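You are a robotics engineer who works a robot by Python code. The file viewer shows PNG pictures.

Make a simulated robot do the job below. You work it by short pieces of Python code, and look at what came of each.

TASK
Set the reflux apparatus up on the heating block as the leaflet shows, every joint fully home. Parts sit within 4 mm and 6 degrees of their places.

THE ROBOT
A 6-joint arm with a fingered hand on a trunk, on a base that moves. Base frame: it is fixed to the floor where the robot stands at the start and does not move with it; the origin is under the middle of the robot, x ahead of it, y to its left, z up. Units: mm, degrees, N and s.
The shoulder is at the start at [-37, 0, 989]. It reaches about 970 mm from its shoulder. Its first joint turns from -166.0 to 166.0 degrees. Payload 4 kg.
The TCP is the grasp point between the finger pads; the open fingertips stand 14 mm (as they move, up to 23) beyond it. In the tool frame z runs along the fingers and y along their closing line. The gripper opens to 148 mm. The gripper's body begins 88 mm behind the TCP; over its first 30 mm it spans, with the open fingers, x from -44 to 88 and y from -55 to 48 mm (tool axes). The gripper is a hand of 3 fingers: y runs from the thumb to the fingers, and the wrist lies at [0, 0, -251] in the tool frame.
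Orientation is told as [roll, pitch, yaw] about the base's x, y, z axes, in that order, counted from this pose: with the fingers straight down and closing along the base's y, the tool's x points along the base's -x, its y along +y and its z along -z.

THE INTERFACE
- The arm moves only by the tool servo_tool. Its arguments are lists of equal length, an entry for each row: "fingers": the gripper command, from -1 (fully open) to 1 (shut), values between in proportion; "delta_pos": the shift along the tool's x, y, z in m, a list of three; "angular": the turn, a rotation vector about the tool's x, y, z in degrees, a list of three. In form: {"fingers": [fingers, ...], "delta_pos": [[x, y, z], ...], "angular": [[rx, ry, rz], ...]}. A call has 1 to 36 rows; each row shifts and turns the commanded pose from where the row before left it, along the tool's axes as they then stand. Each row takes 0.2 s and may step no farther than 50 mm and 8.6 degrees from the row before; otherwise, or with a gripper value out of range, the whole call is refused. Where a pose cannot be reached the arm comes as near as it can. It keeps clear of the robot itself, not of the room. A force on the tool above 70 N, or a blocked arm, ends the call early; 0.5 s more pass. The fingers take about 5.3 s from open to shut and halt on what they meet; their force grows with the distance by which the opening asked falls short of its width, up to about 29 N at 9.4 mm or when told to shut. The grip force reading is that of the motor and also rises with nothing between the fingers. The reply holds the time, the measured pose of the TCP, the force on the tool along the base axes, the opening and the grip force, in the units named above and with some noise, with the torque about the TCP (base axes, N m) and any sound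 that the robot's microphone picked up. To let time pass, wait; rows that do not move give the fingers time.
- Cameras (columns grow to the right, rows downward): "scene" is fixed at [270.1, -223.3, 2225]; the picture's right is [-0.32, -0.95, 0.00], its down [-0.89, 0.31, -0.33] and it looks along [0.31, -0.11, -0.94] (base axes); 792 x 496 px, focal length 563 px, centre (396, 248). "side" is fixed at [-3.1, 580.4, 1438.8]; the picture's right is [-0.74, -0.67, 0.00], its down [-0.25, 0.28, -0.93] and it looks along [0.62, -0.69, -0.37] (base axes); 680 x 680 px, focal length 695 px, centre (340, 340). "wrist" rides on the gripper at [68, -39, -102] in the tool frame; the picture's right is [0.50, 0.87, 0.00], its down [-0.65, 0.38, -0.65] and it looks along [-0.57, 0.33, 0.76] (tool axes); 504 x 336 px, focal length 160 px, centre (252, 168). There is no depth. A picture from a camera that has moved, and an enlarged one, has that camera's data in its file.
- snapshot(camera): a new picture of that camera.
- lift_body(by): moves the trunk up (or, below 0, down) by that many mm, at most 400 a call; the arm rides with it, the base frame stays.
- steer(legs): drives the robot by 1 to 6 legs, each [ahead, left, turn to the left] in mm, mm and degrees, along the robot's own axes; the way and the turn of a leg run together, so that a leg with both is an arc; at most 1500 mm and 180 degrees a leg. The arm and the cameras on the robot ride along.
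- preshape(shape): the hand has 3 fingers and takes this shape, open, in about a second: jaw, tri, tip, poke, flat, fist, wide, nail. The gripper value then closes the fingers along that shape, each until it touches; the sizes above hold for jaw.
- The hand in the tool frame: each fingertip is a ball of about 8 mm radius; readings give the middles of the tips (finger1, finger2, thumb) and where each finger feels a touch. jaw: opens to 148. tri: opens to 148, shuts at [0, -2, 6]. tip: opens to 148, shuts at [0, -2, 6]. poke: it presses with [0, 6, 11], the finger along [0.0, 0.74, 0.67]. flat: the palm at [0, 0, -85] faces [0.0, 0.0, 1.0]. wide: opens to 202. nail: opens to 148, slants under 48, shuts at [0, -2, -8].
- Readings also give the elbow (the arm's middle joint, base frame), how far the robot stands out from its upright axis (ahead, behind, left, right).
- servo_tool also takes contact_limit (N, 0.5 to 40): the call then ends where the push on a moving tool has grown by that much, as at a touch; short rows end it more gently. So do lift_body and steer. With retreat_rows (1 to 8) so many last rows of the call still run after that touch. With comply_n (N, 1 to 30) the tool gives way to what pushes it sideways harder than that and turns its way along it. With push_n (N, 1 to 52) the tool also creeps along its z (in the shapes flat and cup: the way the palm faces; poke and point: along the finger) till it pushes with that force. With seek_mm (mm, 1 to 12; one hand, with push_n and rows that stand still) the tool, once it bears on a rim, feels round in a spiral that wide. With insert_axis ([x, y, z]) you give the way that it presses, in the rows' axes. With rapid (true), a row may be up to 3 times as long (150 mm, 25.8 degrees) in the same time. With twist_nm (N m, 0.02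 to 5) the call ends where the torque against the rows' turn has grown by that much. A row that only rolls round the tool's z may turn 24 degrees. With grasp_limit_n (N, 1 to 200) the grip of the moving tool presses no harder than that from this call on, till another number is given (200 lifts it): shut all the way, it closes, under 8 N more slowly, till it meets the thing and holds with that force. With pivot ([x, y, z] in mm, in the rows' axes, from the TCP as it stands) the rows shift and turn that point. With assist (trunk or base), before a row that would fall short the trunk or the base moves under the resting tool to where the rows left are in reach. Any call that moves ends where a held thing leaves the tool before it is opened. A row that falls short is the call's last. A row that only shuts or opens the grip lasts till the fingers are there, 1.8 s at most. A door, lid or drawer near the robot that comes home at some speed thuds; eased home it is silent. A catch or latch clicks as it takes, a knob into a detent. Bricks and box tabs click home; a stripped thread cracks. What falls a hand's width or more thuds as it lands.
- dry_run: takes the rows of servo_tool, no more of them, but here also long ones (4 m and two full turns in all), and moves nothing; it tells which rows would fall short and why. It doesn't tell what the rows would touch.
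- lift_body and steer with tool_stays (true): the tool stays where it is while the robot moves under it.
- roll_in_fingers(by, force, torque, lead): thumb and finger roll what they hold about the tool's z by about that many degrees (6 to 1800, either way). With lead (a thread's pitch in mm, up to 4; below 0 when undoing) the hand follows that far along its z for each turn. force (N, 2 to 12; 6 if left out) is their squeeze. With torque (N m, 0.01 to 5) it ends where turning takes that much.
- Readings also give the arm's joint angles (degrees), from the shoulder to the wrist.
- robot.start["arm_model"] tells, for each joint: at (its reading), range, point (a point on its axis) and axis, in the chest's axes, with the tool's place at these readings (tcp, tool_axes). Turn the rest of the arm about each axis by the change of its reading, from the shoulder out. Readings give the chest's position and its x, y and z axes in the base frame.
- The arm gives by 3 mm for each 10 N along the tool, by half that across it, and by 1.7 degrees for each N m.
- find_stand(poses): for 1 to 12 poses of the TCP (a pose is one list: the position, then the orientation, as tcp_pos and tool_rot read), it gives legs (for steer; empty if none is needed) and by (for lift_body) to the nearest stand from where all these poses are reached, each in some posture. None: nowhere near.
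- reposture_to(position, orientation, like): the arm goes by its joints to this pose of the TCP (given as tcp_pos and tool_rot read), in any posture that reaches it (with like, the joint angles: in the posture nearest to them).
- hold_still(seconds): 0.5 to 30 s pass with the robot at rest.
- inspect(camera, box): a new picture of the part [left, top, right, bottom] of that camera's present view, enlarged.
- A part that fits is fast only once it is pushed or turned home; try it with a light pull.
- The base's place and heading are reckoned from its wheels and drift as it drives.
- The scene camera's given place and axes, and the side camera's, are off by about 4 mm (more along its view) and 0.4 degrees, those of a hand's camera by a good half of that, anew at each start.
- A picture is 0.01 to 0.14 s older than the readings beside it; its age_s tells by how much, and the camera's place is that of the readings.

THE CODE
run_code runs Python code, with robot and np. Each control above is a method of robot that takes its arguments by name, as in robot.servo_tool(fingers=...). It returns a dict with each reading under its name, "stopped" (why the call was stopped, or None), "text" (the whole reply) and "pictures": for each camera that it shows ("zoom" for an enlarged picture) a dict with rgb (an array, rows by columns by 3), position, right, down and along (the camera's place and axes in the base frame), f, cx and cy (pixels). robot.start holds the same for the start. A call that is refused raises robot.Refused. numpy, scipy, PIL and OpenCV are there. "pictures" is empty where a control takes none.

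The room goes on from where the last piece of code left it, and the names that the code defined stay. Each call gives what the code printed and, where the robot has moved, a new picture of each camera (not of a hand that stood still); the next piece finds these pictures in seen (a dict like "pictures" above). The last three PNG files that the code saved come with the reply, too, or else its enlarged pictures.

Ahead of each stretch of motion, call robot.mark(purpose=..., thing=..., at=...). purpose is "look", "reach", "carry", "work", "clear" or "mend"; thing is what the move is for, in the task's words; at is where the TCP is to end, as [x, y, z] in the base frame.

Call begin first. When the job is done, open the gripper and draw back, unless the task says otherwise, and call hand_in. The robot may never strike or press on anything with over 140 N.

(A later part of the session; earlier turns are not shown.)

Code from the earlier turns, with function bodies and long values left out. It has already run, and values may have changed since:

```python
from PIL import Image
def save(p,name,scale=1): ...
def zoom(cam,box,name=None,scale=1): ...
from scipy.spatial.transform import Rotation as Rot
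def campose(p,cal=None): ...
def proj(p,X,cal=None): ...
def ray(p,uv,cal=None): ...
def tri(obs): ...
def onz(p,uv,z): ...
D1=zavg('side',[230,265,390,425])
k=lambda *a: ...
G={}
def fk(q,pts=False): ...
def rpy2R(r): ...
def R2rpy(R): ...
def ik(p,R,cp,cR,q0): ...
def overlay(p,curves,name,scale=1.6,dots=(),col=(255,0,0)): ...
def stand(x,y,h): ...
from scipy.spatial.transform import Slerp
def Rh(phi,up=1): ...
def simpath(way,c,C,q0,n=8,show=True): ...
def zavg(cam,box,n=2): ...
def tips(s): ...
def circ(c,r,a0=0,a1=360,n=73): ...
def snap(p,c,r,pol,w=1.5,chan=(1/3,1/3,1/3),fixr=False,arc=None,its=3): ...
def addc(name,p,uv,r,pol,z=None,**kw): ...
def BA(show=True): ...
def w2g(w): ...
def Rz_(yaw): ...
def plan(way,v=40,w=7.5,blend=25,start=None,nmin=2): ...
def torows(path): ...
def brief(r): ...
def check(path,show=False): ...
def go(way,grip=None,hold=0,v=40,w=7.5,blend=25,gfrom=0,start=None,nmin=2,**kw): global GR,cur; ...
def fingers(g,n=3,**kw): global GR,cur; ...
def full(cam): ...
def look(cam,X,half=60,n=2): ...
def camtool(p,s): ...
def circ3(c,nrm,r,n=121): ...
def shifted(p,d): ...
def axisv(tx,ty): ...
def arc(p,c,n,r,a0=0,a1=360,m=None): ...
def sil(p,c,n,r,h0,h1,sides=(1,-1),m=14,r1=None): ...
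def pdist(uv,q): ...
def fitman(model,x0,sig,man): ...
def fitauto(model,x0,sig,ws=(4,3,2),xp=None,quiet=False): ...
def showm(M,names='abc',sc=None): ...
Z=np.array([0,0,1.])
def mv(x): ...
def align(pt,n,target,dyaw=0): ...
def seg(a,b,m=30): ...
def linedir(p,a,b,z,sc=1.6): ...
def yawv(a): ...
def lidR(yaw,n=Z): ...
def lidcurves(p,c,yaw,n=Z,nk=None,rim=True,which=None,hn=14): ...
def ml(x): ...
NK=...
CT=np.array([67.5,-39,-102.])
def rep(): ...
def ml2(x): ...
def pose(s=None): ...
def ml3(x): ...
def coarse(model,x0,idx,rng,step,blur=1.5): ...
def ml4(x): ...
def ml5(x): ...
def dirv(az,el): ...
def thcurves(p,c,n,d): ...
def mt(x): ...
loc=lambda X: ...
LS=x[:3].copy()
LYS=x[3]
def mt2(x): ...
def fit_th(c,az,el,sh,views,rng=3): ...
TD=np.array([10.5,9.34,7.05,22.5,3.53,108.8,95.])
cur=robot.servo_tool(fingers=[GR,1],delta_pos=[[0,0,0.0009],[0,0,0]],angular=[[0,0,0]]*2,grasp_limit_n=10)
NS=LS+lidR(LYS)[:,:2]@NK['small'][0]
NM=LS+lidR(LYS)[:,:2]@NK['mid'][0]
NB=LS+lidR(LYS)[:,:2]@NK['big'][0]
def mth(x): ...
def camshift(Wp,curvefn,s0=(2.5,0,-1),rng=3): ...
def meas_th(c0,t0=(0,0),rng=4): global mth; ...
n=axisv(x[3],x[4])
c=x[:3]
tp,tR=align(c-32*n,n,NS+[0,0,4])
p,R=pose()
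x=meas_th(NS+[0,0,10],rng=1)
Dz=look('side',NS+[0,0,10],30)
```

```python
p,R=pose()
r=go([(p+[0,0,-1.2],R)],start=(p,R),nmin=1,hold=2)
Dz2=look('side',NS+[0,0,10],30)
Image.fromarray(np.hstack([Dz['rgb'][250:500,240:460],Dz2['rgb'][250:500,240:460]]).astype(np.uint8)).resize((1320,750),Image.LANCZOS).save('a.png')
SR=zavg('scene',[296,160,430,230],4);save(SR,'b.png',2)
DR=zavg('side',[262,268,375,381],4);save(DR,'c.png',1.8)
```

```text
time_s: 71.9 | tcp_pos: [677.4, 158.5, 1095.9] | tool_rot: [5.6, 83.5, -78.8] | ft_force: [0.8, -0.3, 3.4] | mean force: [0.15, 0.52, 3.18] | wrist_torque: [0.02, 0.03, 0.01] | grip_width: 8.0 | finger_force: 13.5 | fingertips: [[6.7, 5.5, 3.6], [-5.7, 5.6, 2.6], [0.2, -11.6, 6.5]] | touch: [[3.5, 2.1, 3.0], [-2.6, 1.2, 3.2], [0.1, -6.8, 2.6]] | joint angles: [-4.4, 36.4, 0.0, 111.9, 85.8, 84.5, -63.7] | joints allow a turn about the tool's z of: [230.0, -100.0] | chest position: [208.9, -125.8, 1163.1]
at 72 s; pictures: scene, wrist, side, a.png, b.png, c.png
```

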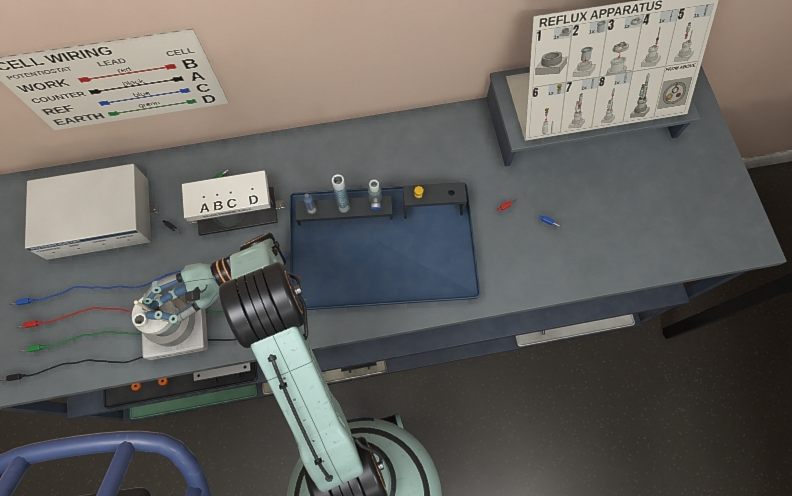

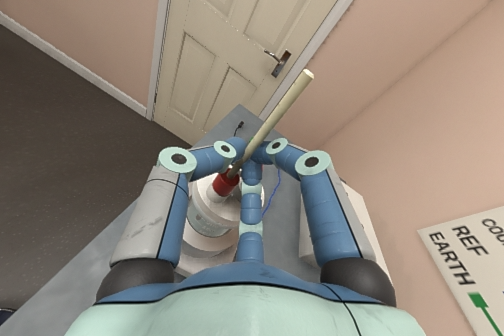

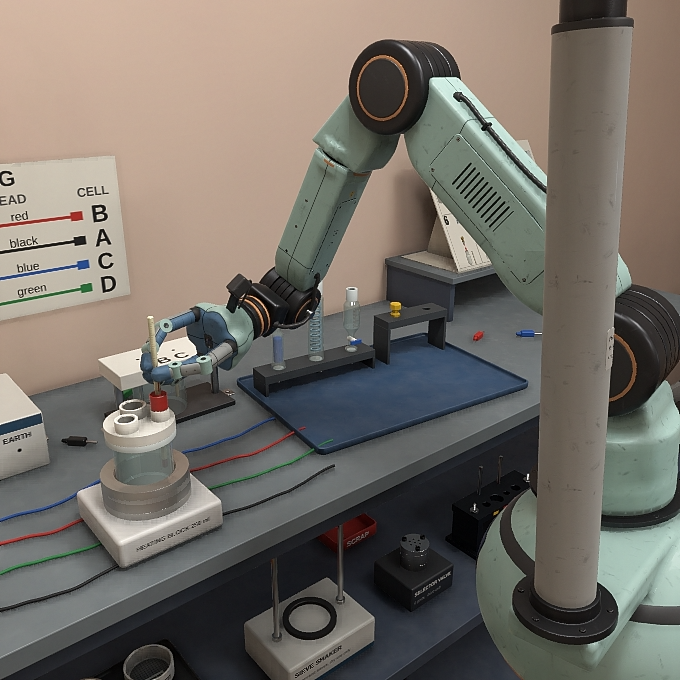

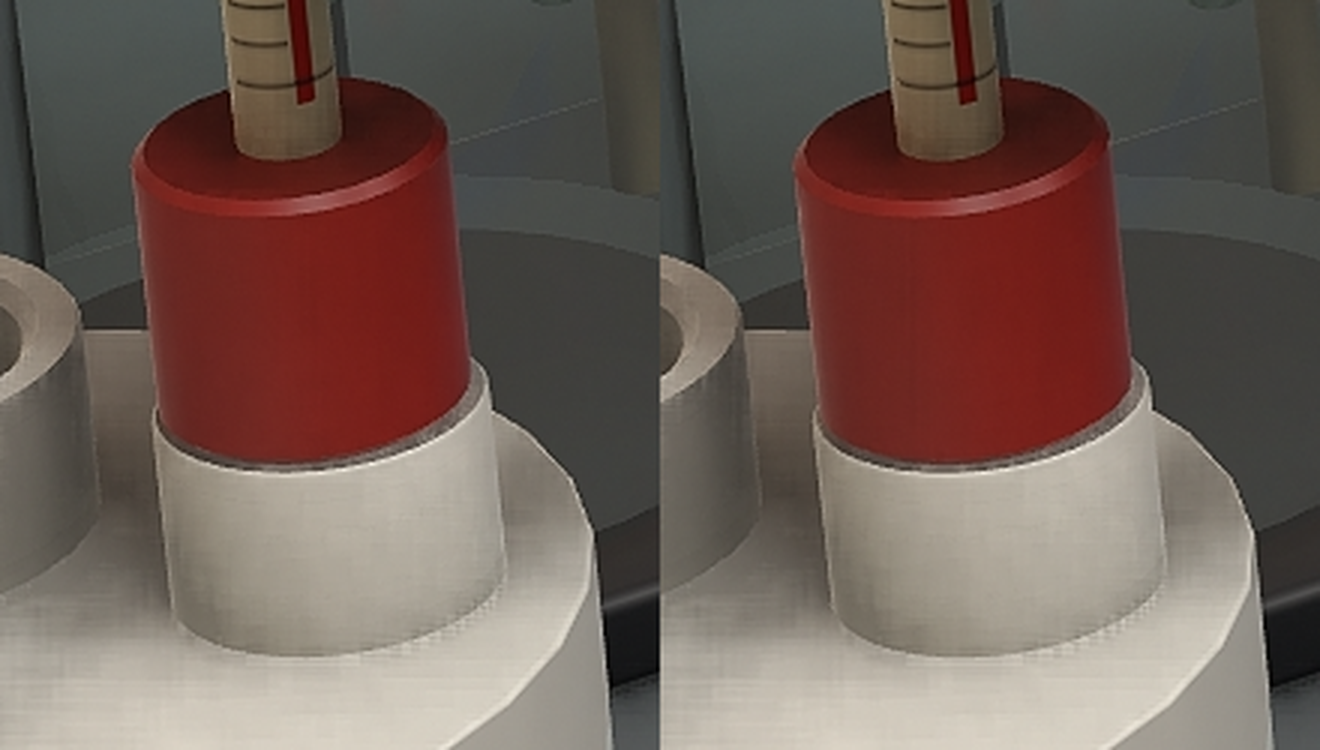

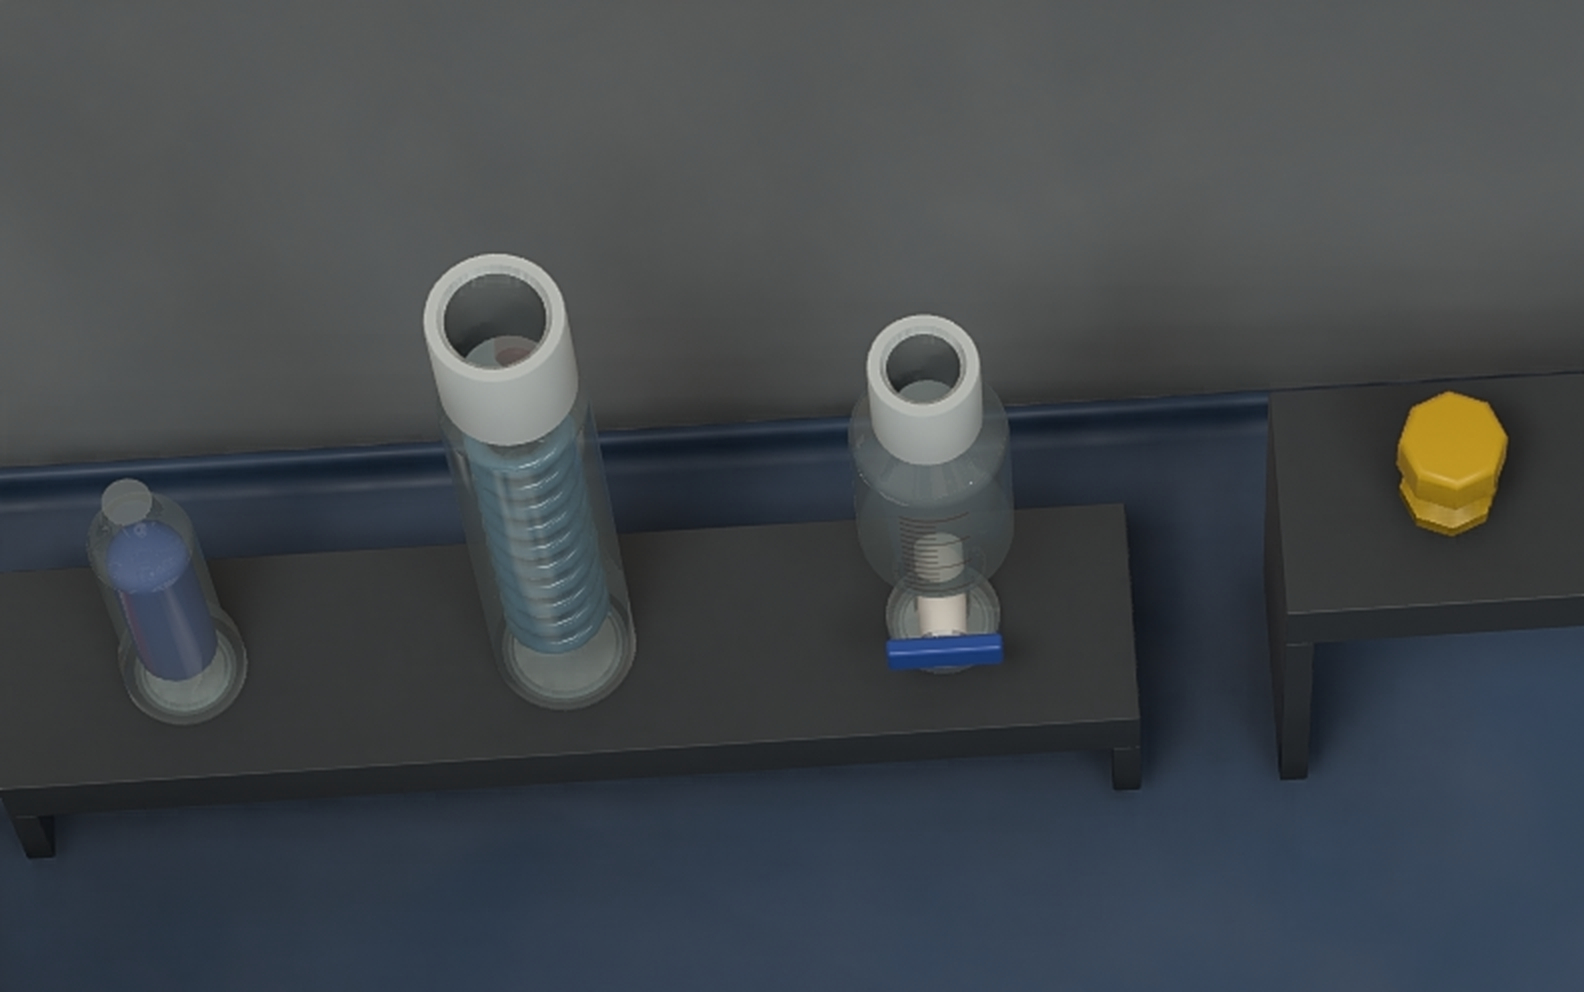

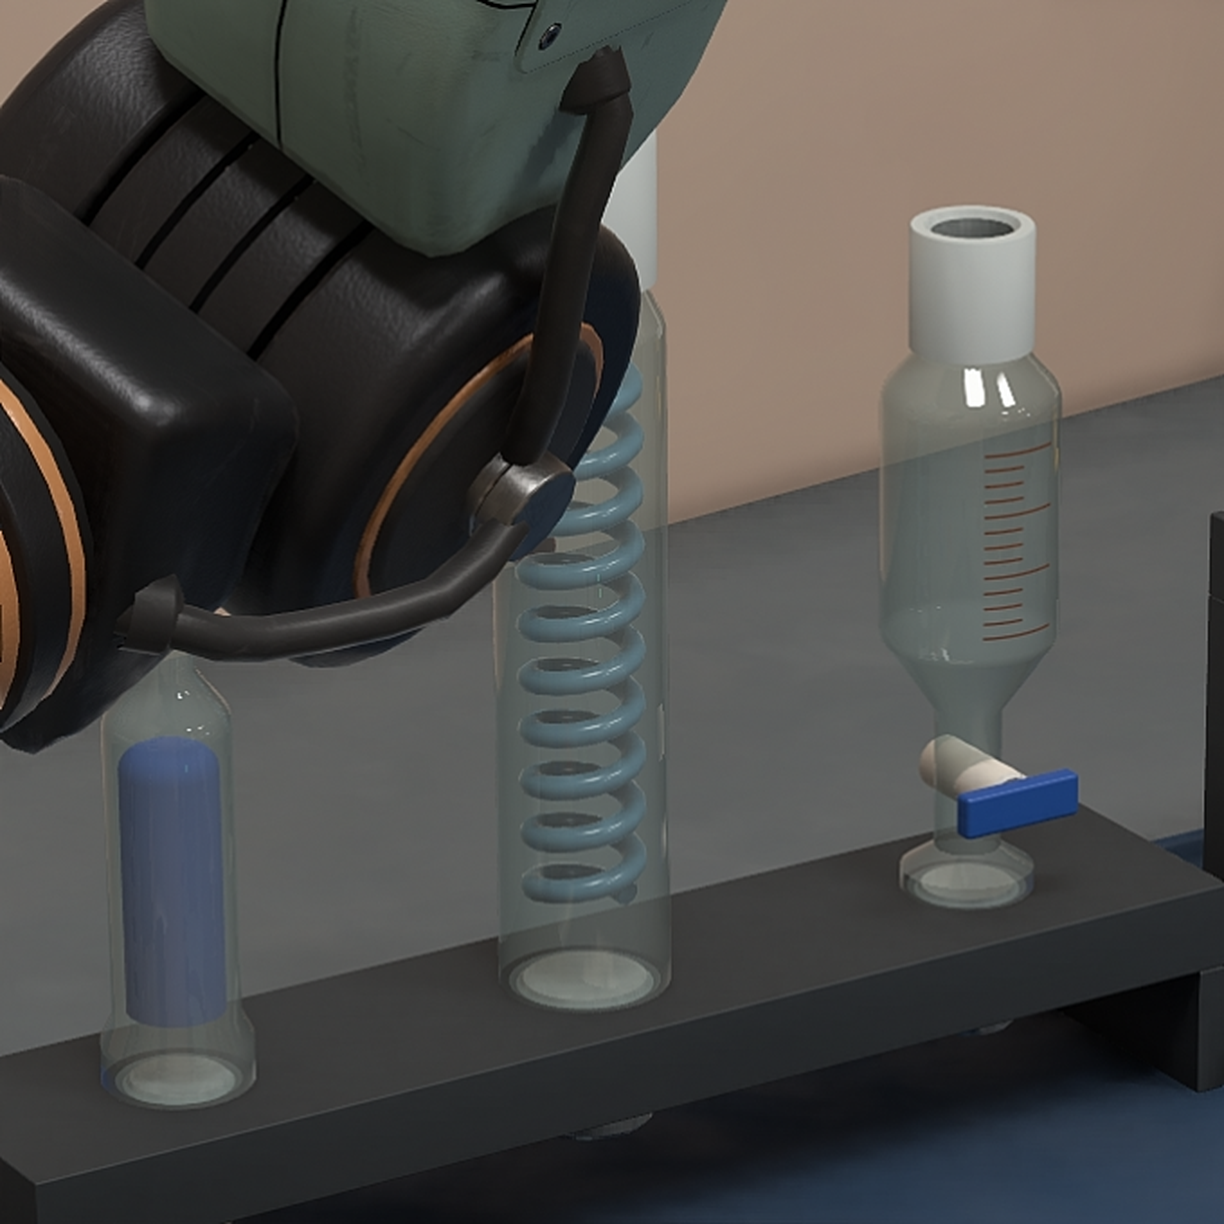

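```python
YR=-15.25
print('handle',linedir(SR,(892,668),(998,664),940,2),'rack',linedir(SR,(500,544),(1120,505),924.2,2))
def sock(q,c,n,ro,ri,h): return [arc(q,c,n,ro,85,275),arc(q,c-1.2*n,n,ri,80,280)]+sil(q,c,n,ro,-h+1,-1)
xf=fitauto(lambda x:[(q,sock(q,x[:3],Z,x[3],x[4],23)+[arc(q,x[:3]-x[5]*Z,Z,x[3],-70,70)]) for q in (SR,DR)],np.r_[G['funnel'],11.15,7.25,23],np.ones(6),ws=(5,3,2));FT=xf[:3].copy()
robot.mark(purpose='clear',thing='thermometer',at=[683,107,1103])
fingers(w2g(25),n=1)
p,R=pose();Rf=Rz_(-165.25);sl=Slerp([0,1],Rot.from_matrix([R,Rf]))
BIAS=np.array([2.5,-1.2,-1.0])
way=[(p-55*R[:,2],R),([735,-40,1160],sl(.45).as_matrix()),(FT+[-3,10,100],Rf),(FT+[0,0,30]-BIAS,Rf)]
path=plan(way,v=35,w=7,blend=30);print(check(path)[::2].round())
robot.mark(purpose='reach',thing='dropping funnel',at=(FT-[0,0,5]).round().tolist())
r=go(way,v=35,w=7,blend=30,grip=w2g(40),gfrom=4,hold=1);rep()
```

```text
handle -15.300136080488215 rack -15.284627951056791
auto [ 818.37 -367.66 1048.37   10.94    7.28   22.08] sd [0.04 0.03 0.03 0.02 0.04 0.07]
time_s: 73.2 | tcp_pos: [678.8, 157.1, 1095.6] | tool_rot: [5.3, 83.5, -78.9] | ft_force: [0.9, -0.2, -0.6] | mean force: [0.27, -0.07, 1.33] | wrist_torque: [0.02, -0.03, -0.01] | grip_width: 24.4 | finger_force: 0.0 | fingertips: [[17.2, 9.7, 5.9], [-17.1, 10.0, 6.4], [-0.2, -19.9, 6.2]] | joint angles: [-4.4, 36.5, 0.0, 112.0, 85.8, 84.5, -63.8] | joints allow a turn about the tool's z of: [230.0, -100.0] | chest position: [209.1, -125.7, 1163.1]
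[[ -4.  36.   0. 112.  86.  85. -64.   0.]
 [ -0.  36.   0. 112.  82.  87. -63.   0.]
 [  5.  31.   0. 113.  78.  83. -55.   0.]
 [  9.  24.   0. 114.  74.  76. -41.   0.]
 [ 11.  18.   0. 112.  68.  70. -26.   0.]
 [ 13.  14.   0. 109.  58.  65.  -9.   0.]
 [ 16.  15.   0. 102.  46.  64.   6.   0.]
 [ 19.  17.   0.  95.  35.  65.  19.   0.]
 [ 20.  22.   0.  85.  23.  68.  32.   0.]
 [ 22.  28.   0.  73.  12.  73.  43.   0.]
 [ 22.  36.   0.  61.   2.  79.  53.   0.]
 [ 23.  38.   0.  64.   2.  73.  52.   0.]]
time_s: 78.4 | tcp_pos: [814.6, -366.2, 1080.3] | tool_rot: [0.2, 0.1, -165.2] | ft_force: [-0.1, 0.7, 0.2] | wrist_torque: [0.01, 0.03, 0.01] | grip_width: 40.1 | finger_force: 0.1 | fingertips: [[24.0, 13.6, 6.4], [-24.6, 13.7, 6.0], [0.1, -28.1, 5.7]] | joint angles: [23.3, 38.6, 0.0, 65.9, 2.0, 70.9, 51.3] | joints allow a turn about the tool's z of: [120.0, -220.0] | chest position: [209.0, -125.6, 1163.1]
tcp [ 814.6 -366.2 1080.3] via cam [ 814.86 -366.65 1080.62] fk [ 813.76 -366.14 1080.27]
at 78 s; pictures: scene, wrist, side
```

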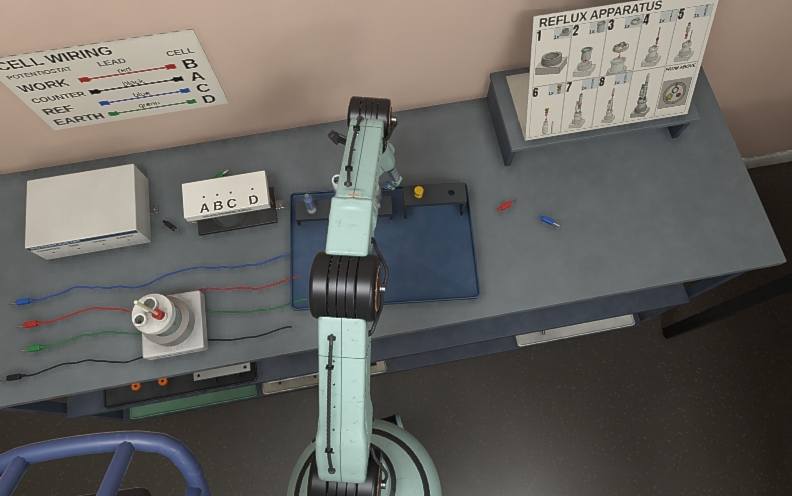

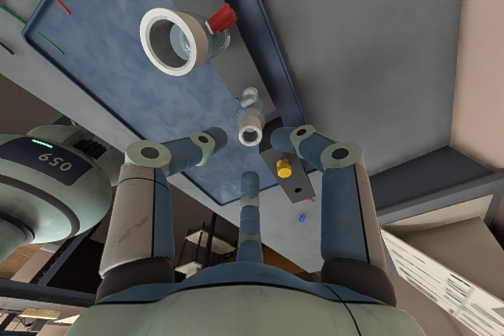

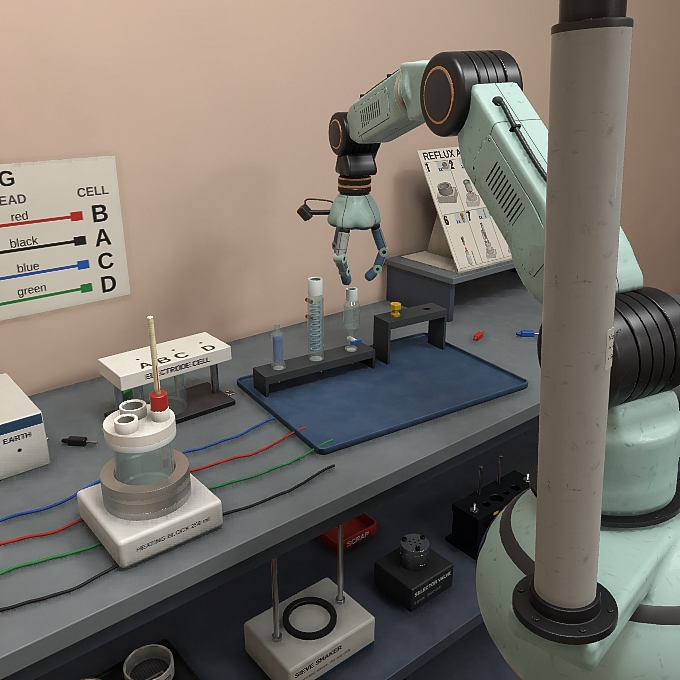

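```python
def truetcp(Wp,sh):
    R=rpy2R(cur['tool_rot']);return np.array(Wp['position'])+sh-R@CT-1.2*np.array(Wp['right'])
CTOP=G['cond'].copy()
xc=fitauto(lambda x:[(q,sock(q,x[:3],Z,x[3],x[4],28)+[arc(q,x[:3]-x[5]*Z,Z,x[3],-70,70)]) for q in (SR,D1)],np.r_[CTOP,13.7,9.75,28],np.ones(6),ws=(5,3,2));CTOP=xc[:3].copy()
Wp=look('wrist',FT-[0,0,25],45);Dp=look('side',FT-[0,0,45],60)
sh=camshift(Wp,lambda q:sock(q,FT,Z,10.95,7.28,22)+[arc(q,FT,Z,10.95,-70,70)],s0=(3,-1,0));tt=truetcp(Wp,sh);print(sh,tt,FT-tt)
overlay(shifted(Wp,sh),sock(shifted(Wp,sh),FT,Z,10.95,7.28,22),'a.png',2);overlay(Dp,sock(Dp,FT,Z,10.95,7.28,22),'b.png',1.3,dots=tt+np.array(cur['fingertips'])@rpy2R(cur['tool_rot']).T)
WCb=shifted(zavg('wrist',[125,0,260,90]),sh)
SL=look('scene',LS,60);DL=look('side',LS+[0,0,40],90)
x=fitauto(lambda x:[(p_,lidcurves(p_,x[:3],x[3],axisv(*x[4:]),which=('big','mid'))) for p_ in (SL,DL)],np.r_[LS,LYS,0,0],np.ones(6)*2,ws=(4,3,2));print(x[:3]-LS)
def setlid(x):
    global LS,LYS,NS,NM,NB
    LS=x[:3].copy();LYS=x[3];NB,NM,NS=[LS+lidR(LYS)[:,:2]@NK[k_][0] for k_ in ('big','mid','small')]
setlid(x)
x=fitauto(lambda x:[(q,thcurves(q,x[:3],axisv(*x[3:]),TD)) for q in (SL,DL)],np.r_[NS+[0,0,11],0,0],np.ones(5),ws=(4,3,2));print(x[:3]-NS)
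```

```text
auto [ 839.35 -290.21 1080.51   13.44    9.79   28.11] sd [0.04 0.03 0.04 0.03 0.05 0.08]
[ 3.14 -2.84  0.53] [ 817.16 -368.64 1081.15] [  1.21   0.98 -32.78]
auto [ 692.    177.67 1045.44   -9.28   -0.02    0.12] sd [0.04 0.03 0.03 0.11 0.08 0.08]
[-0.01  0.03  0.01]
auto [ 675.92  157.43 1056.31   -0.17    0.01] sd [0.04 0.03 0.04 0.04 0.03]
[-0.06 -0.01 10.87]
at 78 s; pictures: a.png, b.png
```

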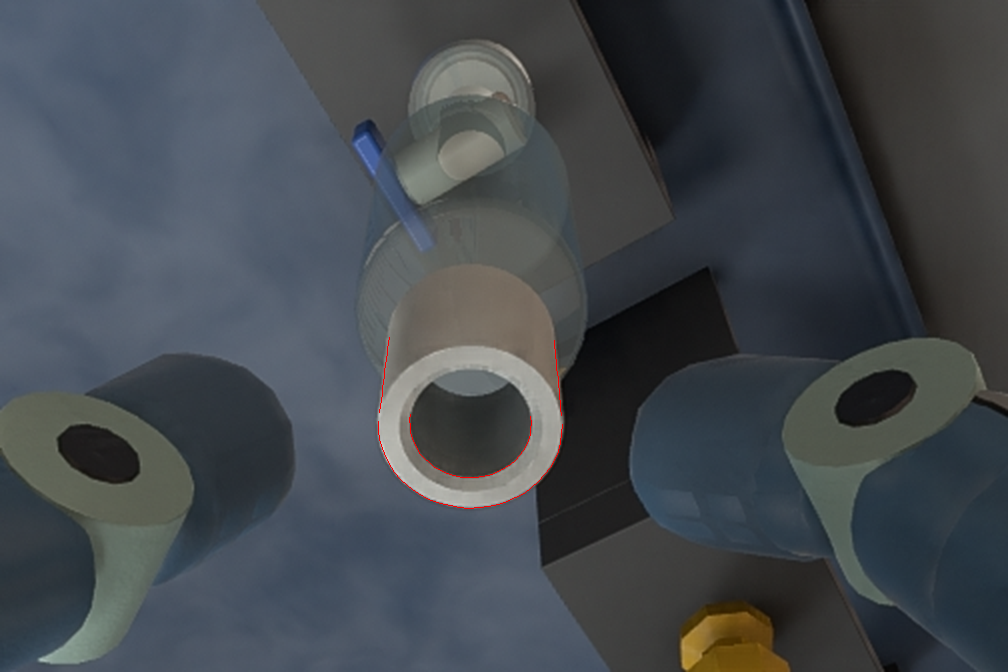

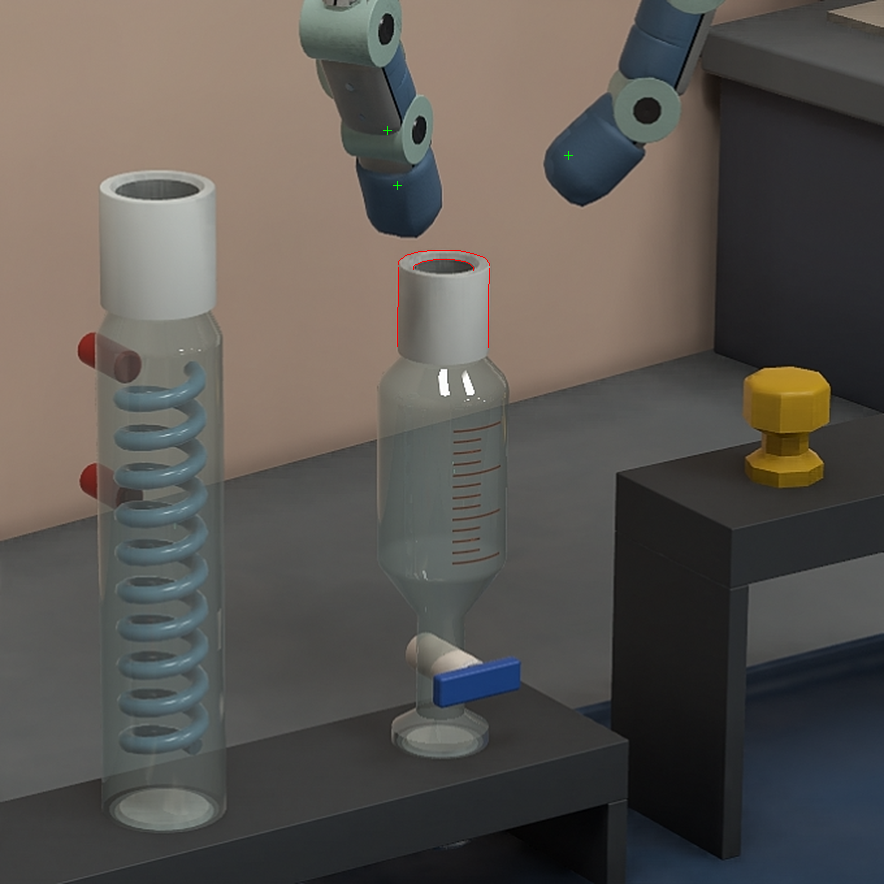

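```python
p,R=pose()
r=go([(p+[0.7,0.5,-38.3],Rz_(-165.25))],v=14,start=(p,R),grip=w2g(32))
Wp=look('wrist',FT-[0,0,25],45)
sh=camshift(Wp,lambda q:sock(q,FT,Z,10.95,7.28,22)+[arc(q,FT,Z,10.95,-70,70)],s0=(3,-2,0));tt=truetcp(Wp,sh);print(sh,FT-tt)
Dp=look('side',FT-[0,0,45],60);xx=fitauto(lambda x:[(Dp,sil(Dp,x,Z,15.8,-75,-35))],FT,np.array([2,2,.01]),ws=(6,3))
overlay(shifted(Wp,sh),sock(shifted(Wp,sh),FT,Z,10.95,7.28,22),'a.png',1.6)
```

```text
time_s: 79.8 | tcp_pos: [816.0, -365.8, 1040.8] | tool_rot: [0.2, 0.0, -165.6] | ft_force: [0.4, -0.6, 0.5] | wrist_torque: [0.03, -0.02, 0.05] | grip_width: 30.9 | finger_force: 0.1 | fingertips: [[21.0, 12.1, 6.7], [-19.8, 12.3, 6.1], [-0.5, -23.9, 6.0]] | joint angles: [23.1, 40.6, 0.0, 68.7, 2.0, 66.0, 51.8] | joints allow a turn about the tool's z of: [120.0, -220.0] | chest position: [209.1, -125.7, 1163.1]
[ 4.67 -1.79  0.11] [0.13 0.08 5.63]
auto [ 818.38 -367.55 1048.37] sd [1.21 1.39 0.01]
at 80 s; pictures: scene, wrist, side, a.png
```

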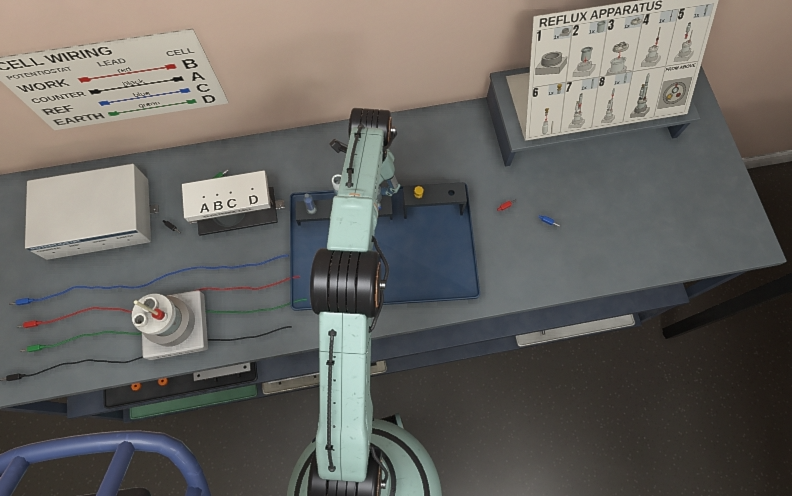

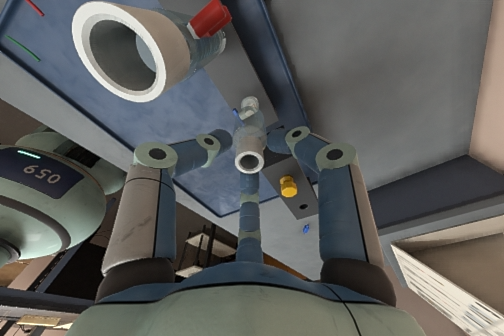

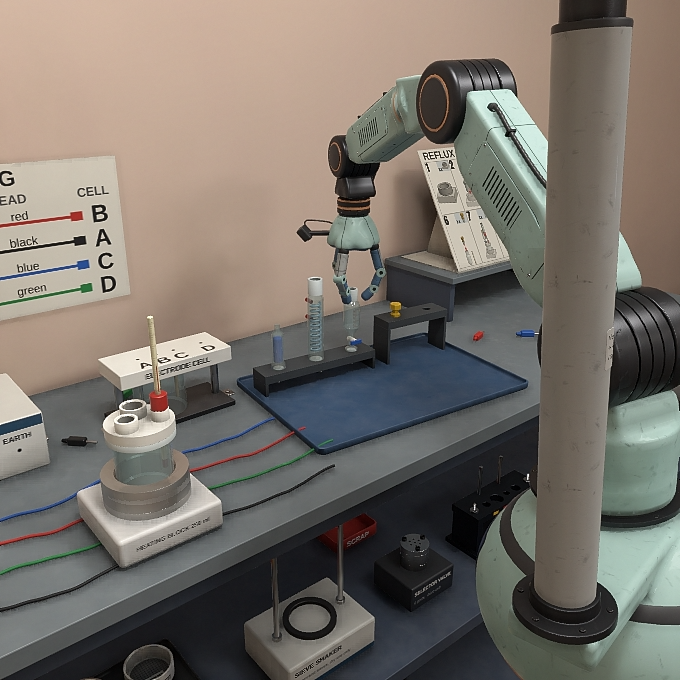

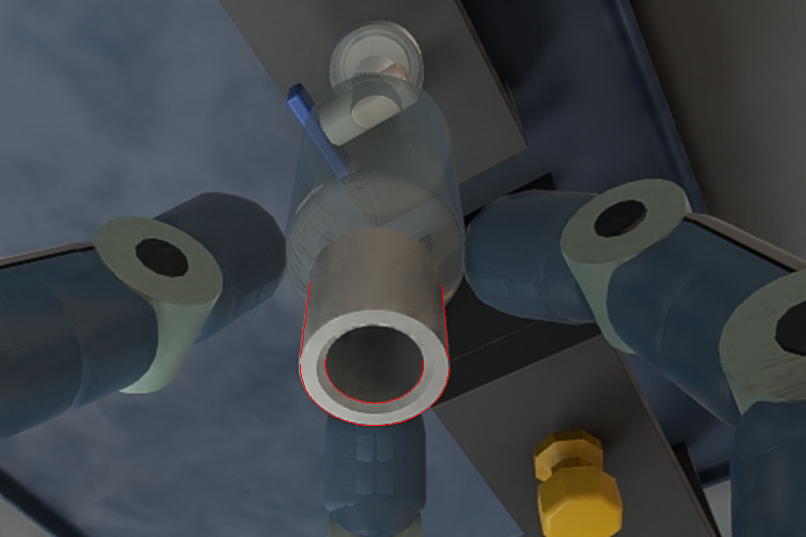

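```python
WF0=shifted(Wp,sh);DF0=Dp
r=fingers(1,n=1,grasp_limit_n=13)
ok=cur['finger_force']>9 and 16<cur['grip_width']<24 and np.linalg.norm(cur['mean force'][:2])<3
print(ok)
if ok:
    robot.mark(purpose='carry',thing='dropping funnel',at=(NM+[0,0,119]).round().tolist())
    p,R=pose();r=go([(p+[0,0,40],R)],v=5,start=(p,R),contact_limit=6)
Dp=look('side',FT-[0,0,35],100);Wp=look('wrist',FT+[0,0,0],45);save(Dp,'a.png',1.6);save(Wp,'b.png',2.2)
```

```text
time_s: 81.0 | tcp_pos: [815.9, -365.8, 1040.6] | tool_rot: [0.2, 0.0, -165.6] | ft_force: [-0.8, 0.4, -1.2] | mean force: [0.14, 0.07, 0.3] | wrist_torque: [0.0, -0.05, 0.01] | grip_width: 15.0 | finger_force: 9.8 | fingertips: [[14.8, 8.3, 6.6], [-12.4, 7.5, 6.1], [0.5, -16.7, 5.5]] | touch: [[11.5, 5.8, 5.5], [-7.8, 5.1, 5.3], [2.1, -10.6, 5.8]] | joint angles: [23.1, 40.6, 0.0, 68.7, 2.1, 66.0, 51.8] | joints allow a turn about the tool's z of: [120.0, -220.0] | chest position: [209.1, -125.7, 1163.1]
False
at 81 s; pictures: scene, wrist, side, a.png, b.png
```

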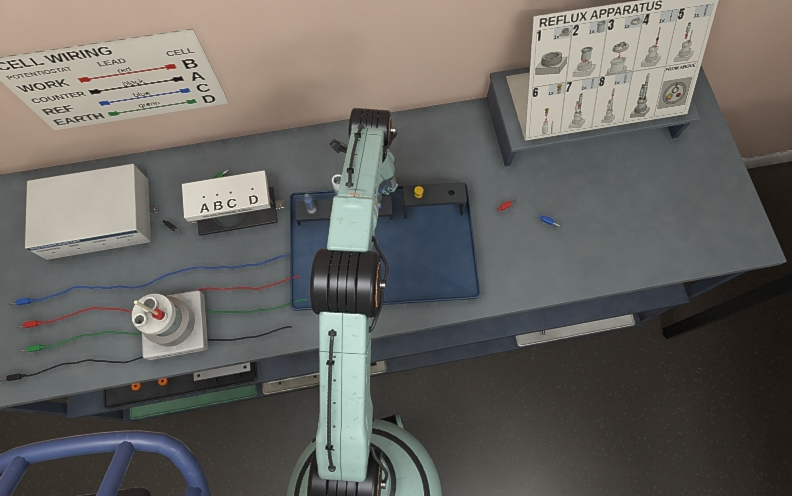

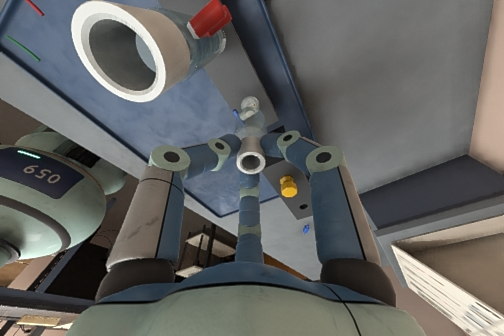

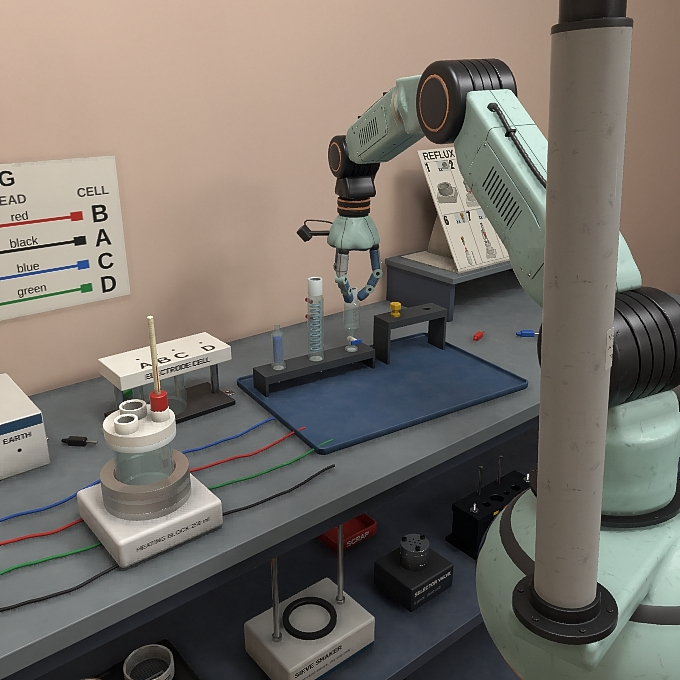

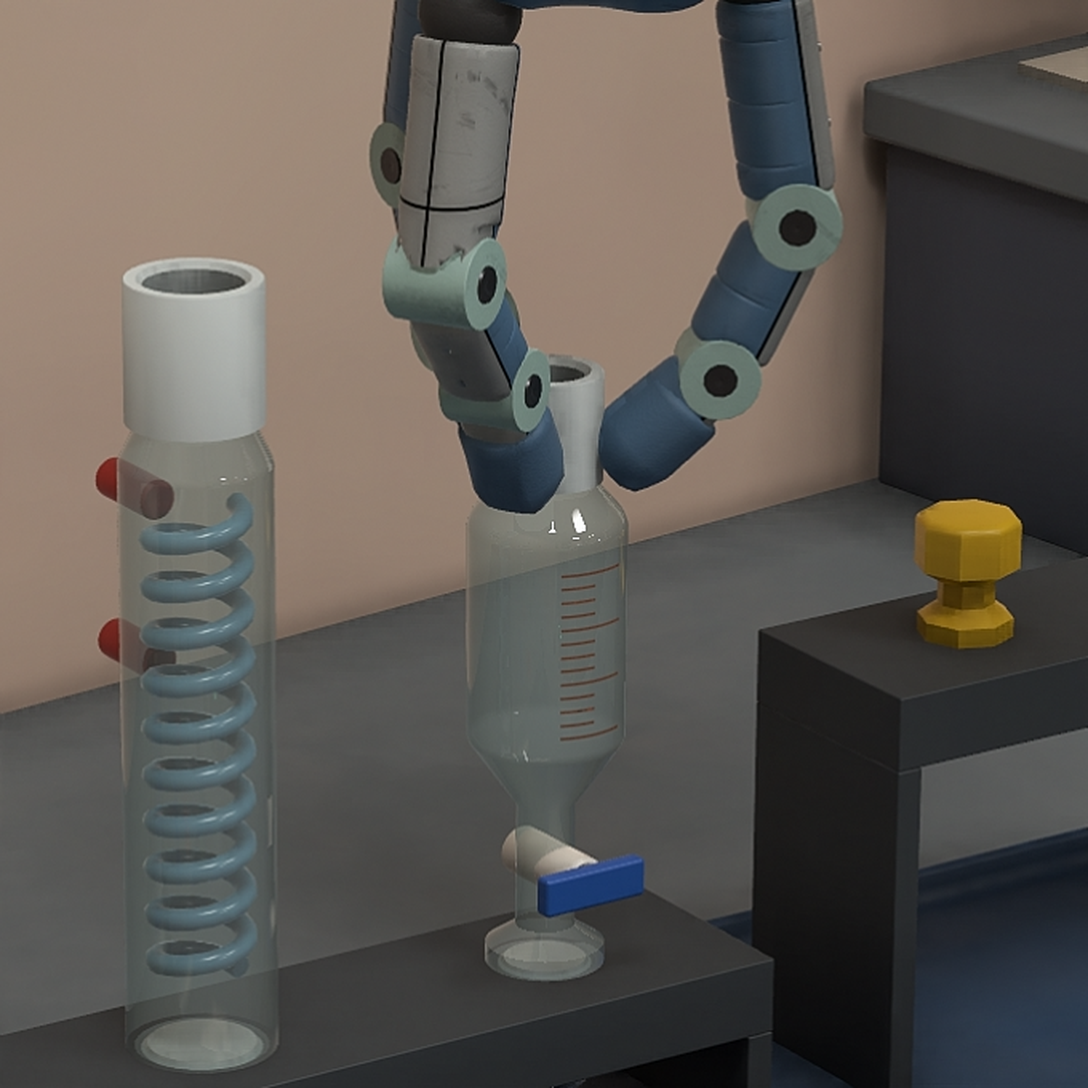

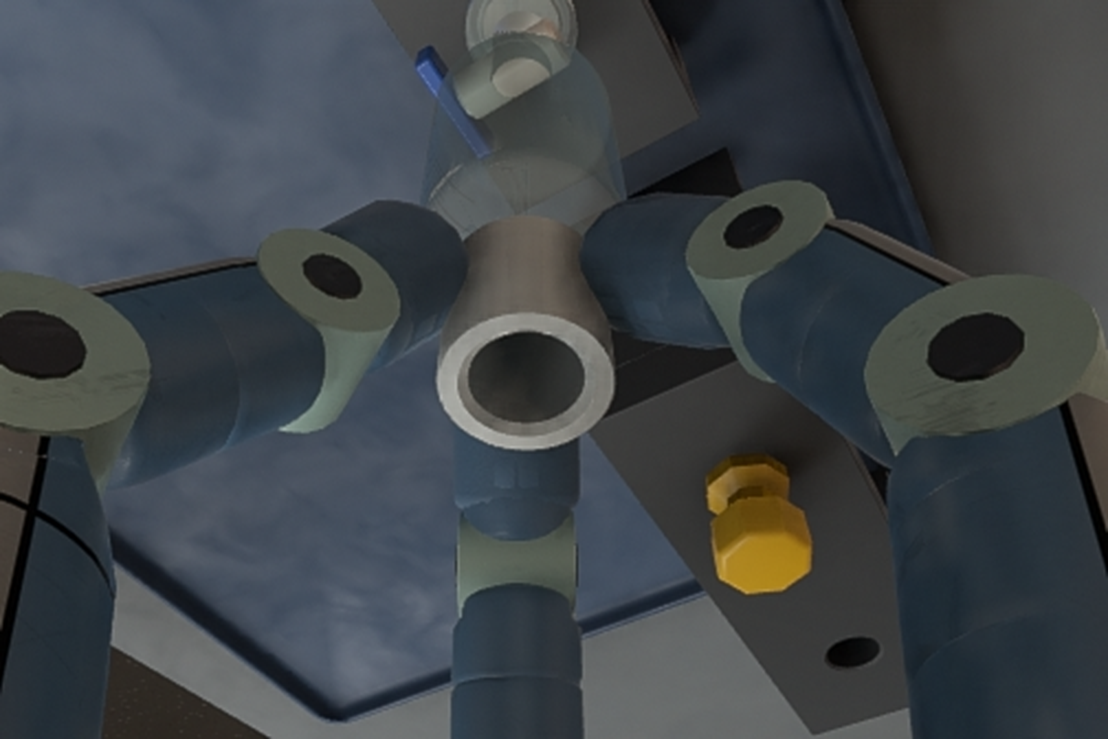

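```python
robot.mark(purpose='carry',thing='dropping funnel',at=(NM+[0,0,119]).round().tolist())
p,R=pose();r=go([(p+[0,0,44],R)],v=6,start=(p,R),contact_limit=6)
Dp=look('side',FT-[0,0,35],100);Wp=look('wrist',FT-[0,0,10],55);save(Dp,'a.png',1.6);save(Wp,'b.png',2.2)
```

```text
time_s: 83.4 | tcp_pos: [815.8, -366.3, 1087.9] | tool_rot: [0.3, 0.0, -165.7] | ft_force: [0.5, 1.2, -1.0] | wrist_torque: [0.02, 0.03, 0.04] | grip_width: 15.8 | finger_force: 13.4 | fingertips: [[15.0, 8.0, 5.7], [-11.7, 7.3, 5.1], [0.5, -16.7, 5.5]] | touch: [[12.0, 6.0, 6.5], [-7.2, 4.5, 5.5], [0.5, -10.6, 6.1]] | joint angles: [23.3, 38.5, 0.0, 65.0, 2.0, 71.8, 51.8] | joints allow a turn about the tool's z of: [120.0, -220.0] | chest position: [209.1, -125.7, 1163.1]
at 83 s; pictures: scene, wrist, side, a.png, b.png
```

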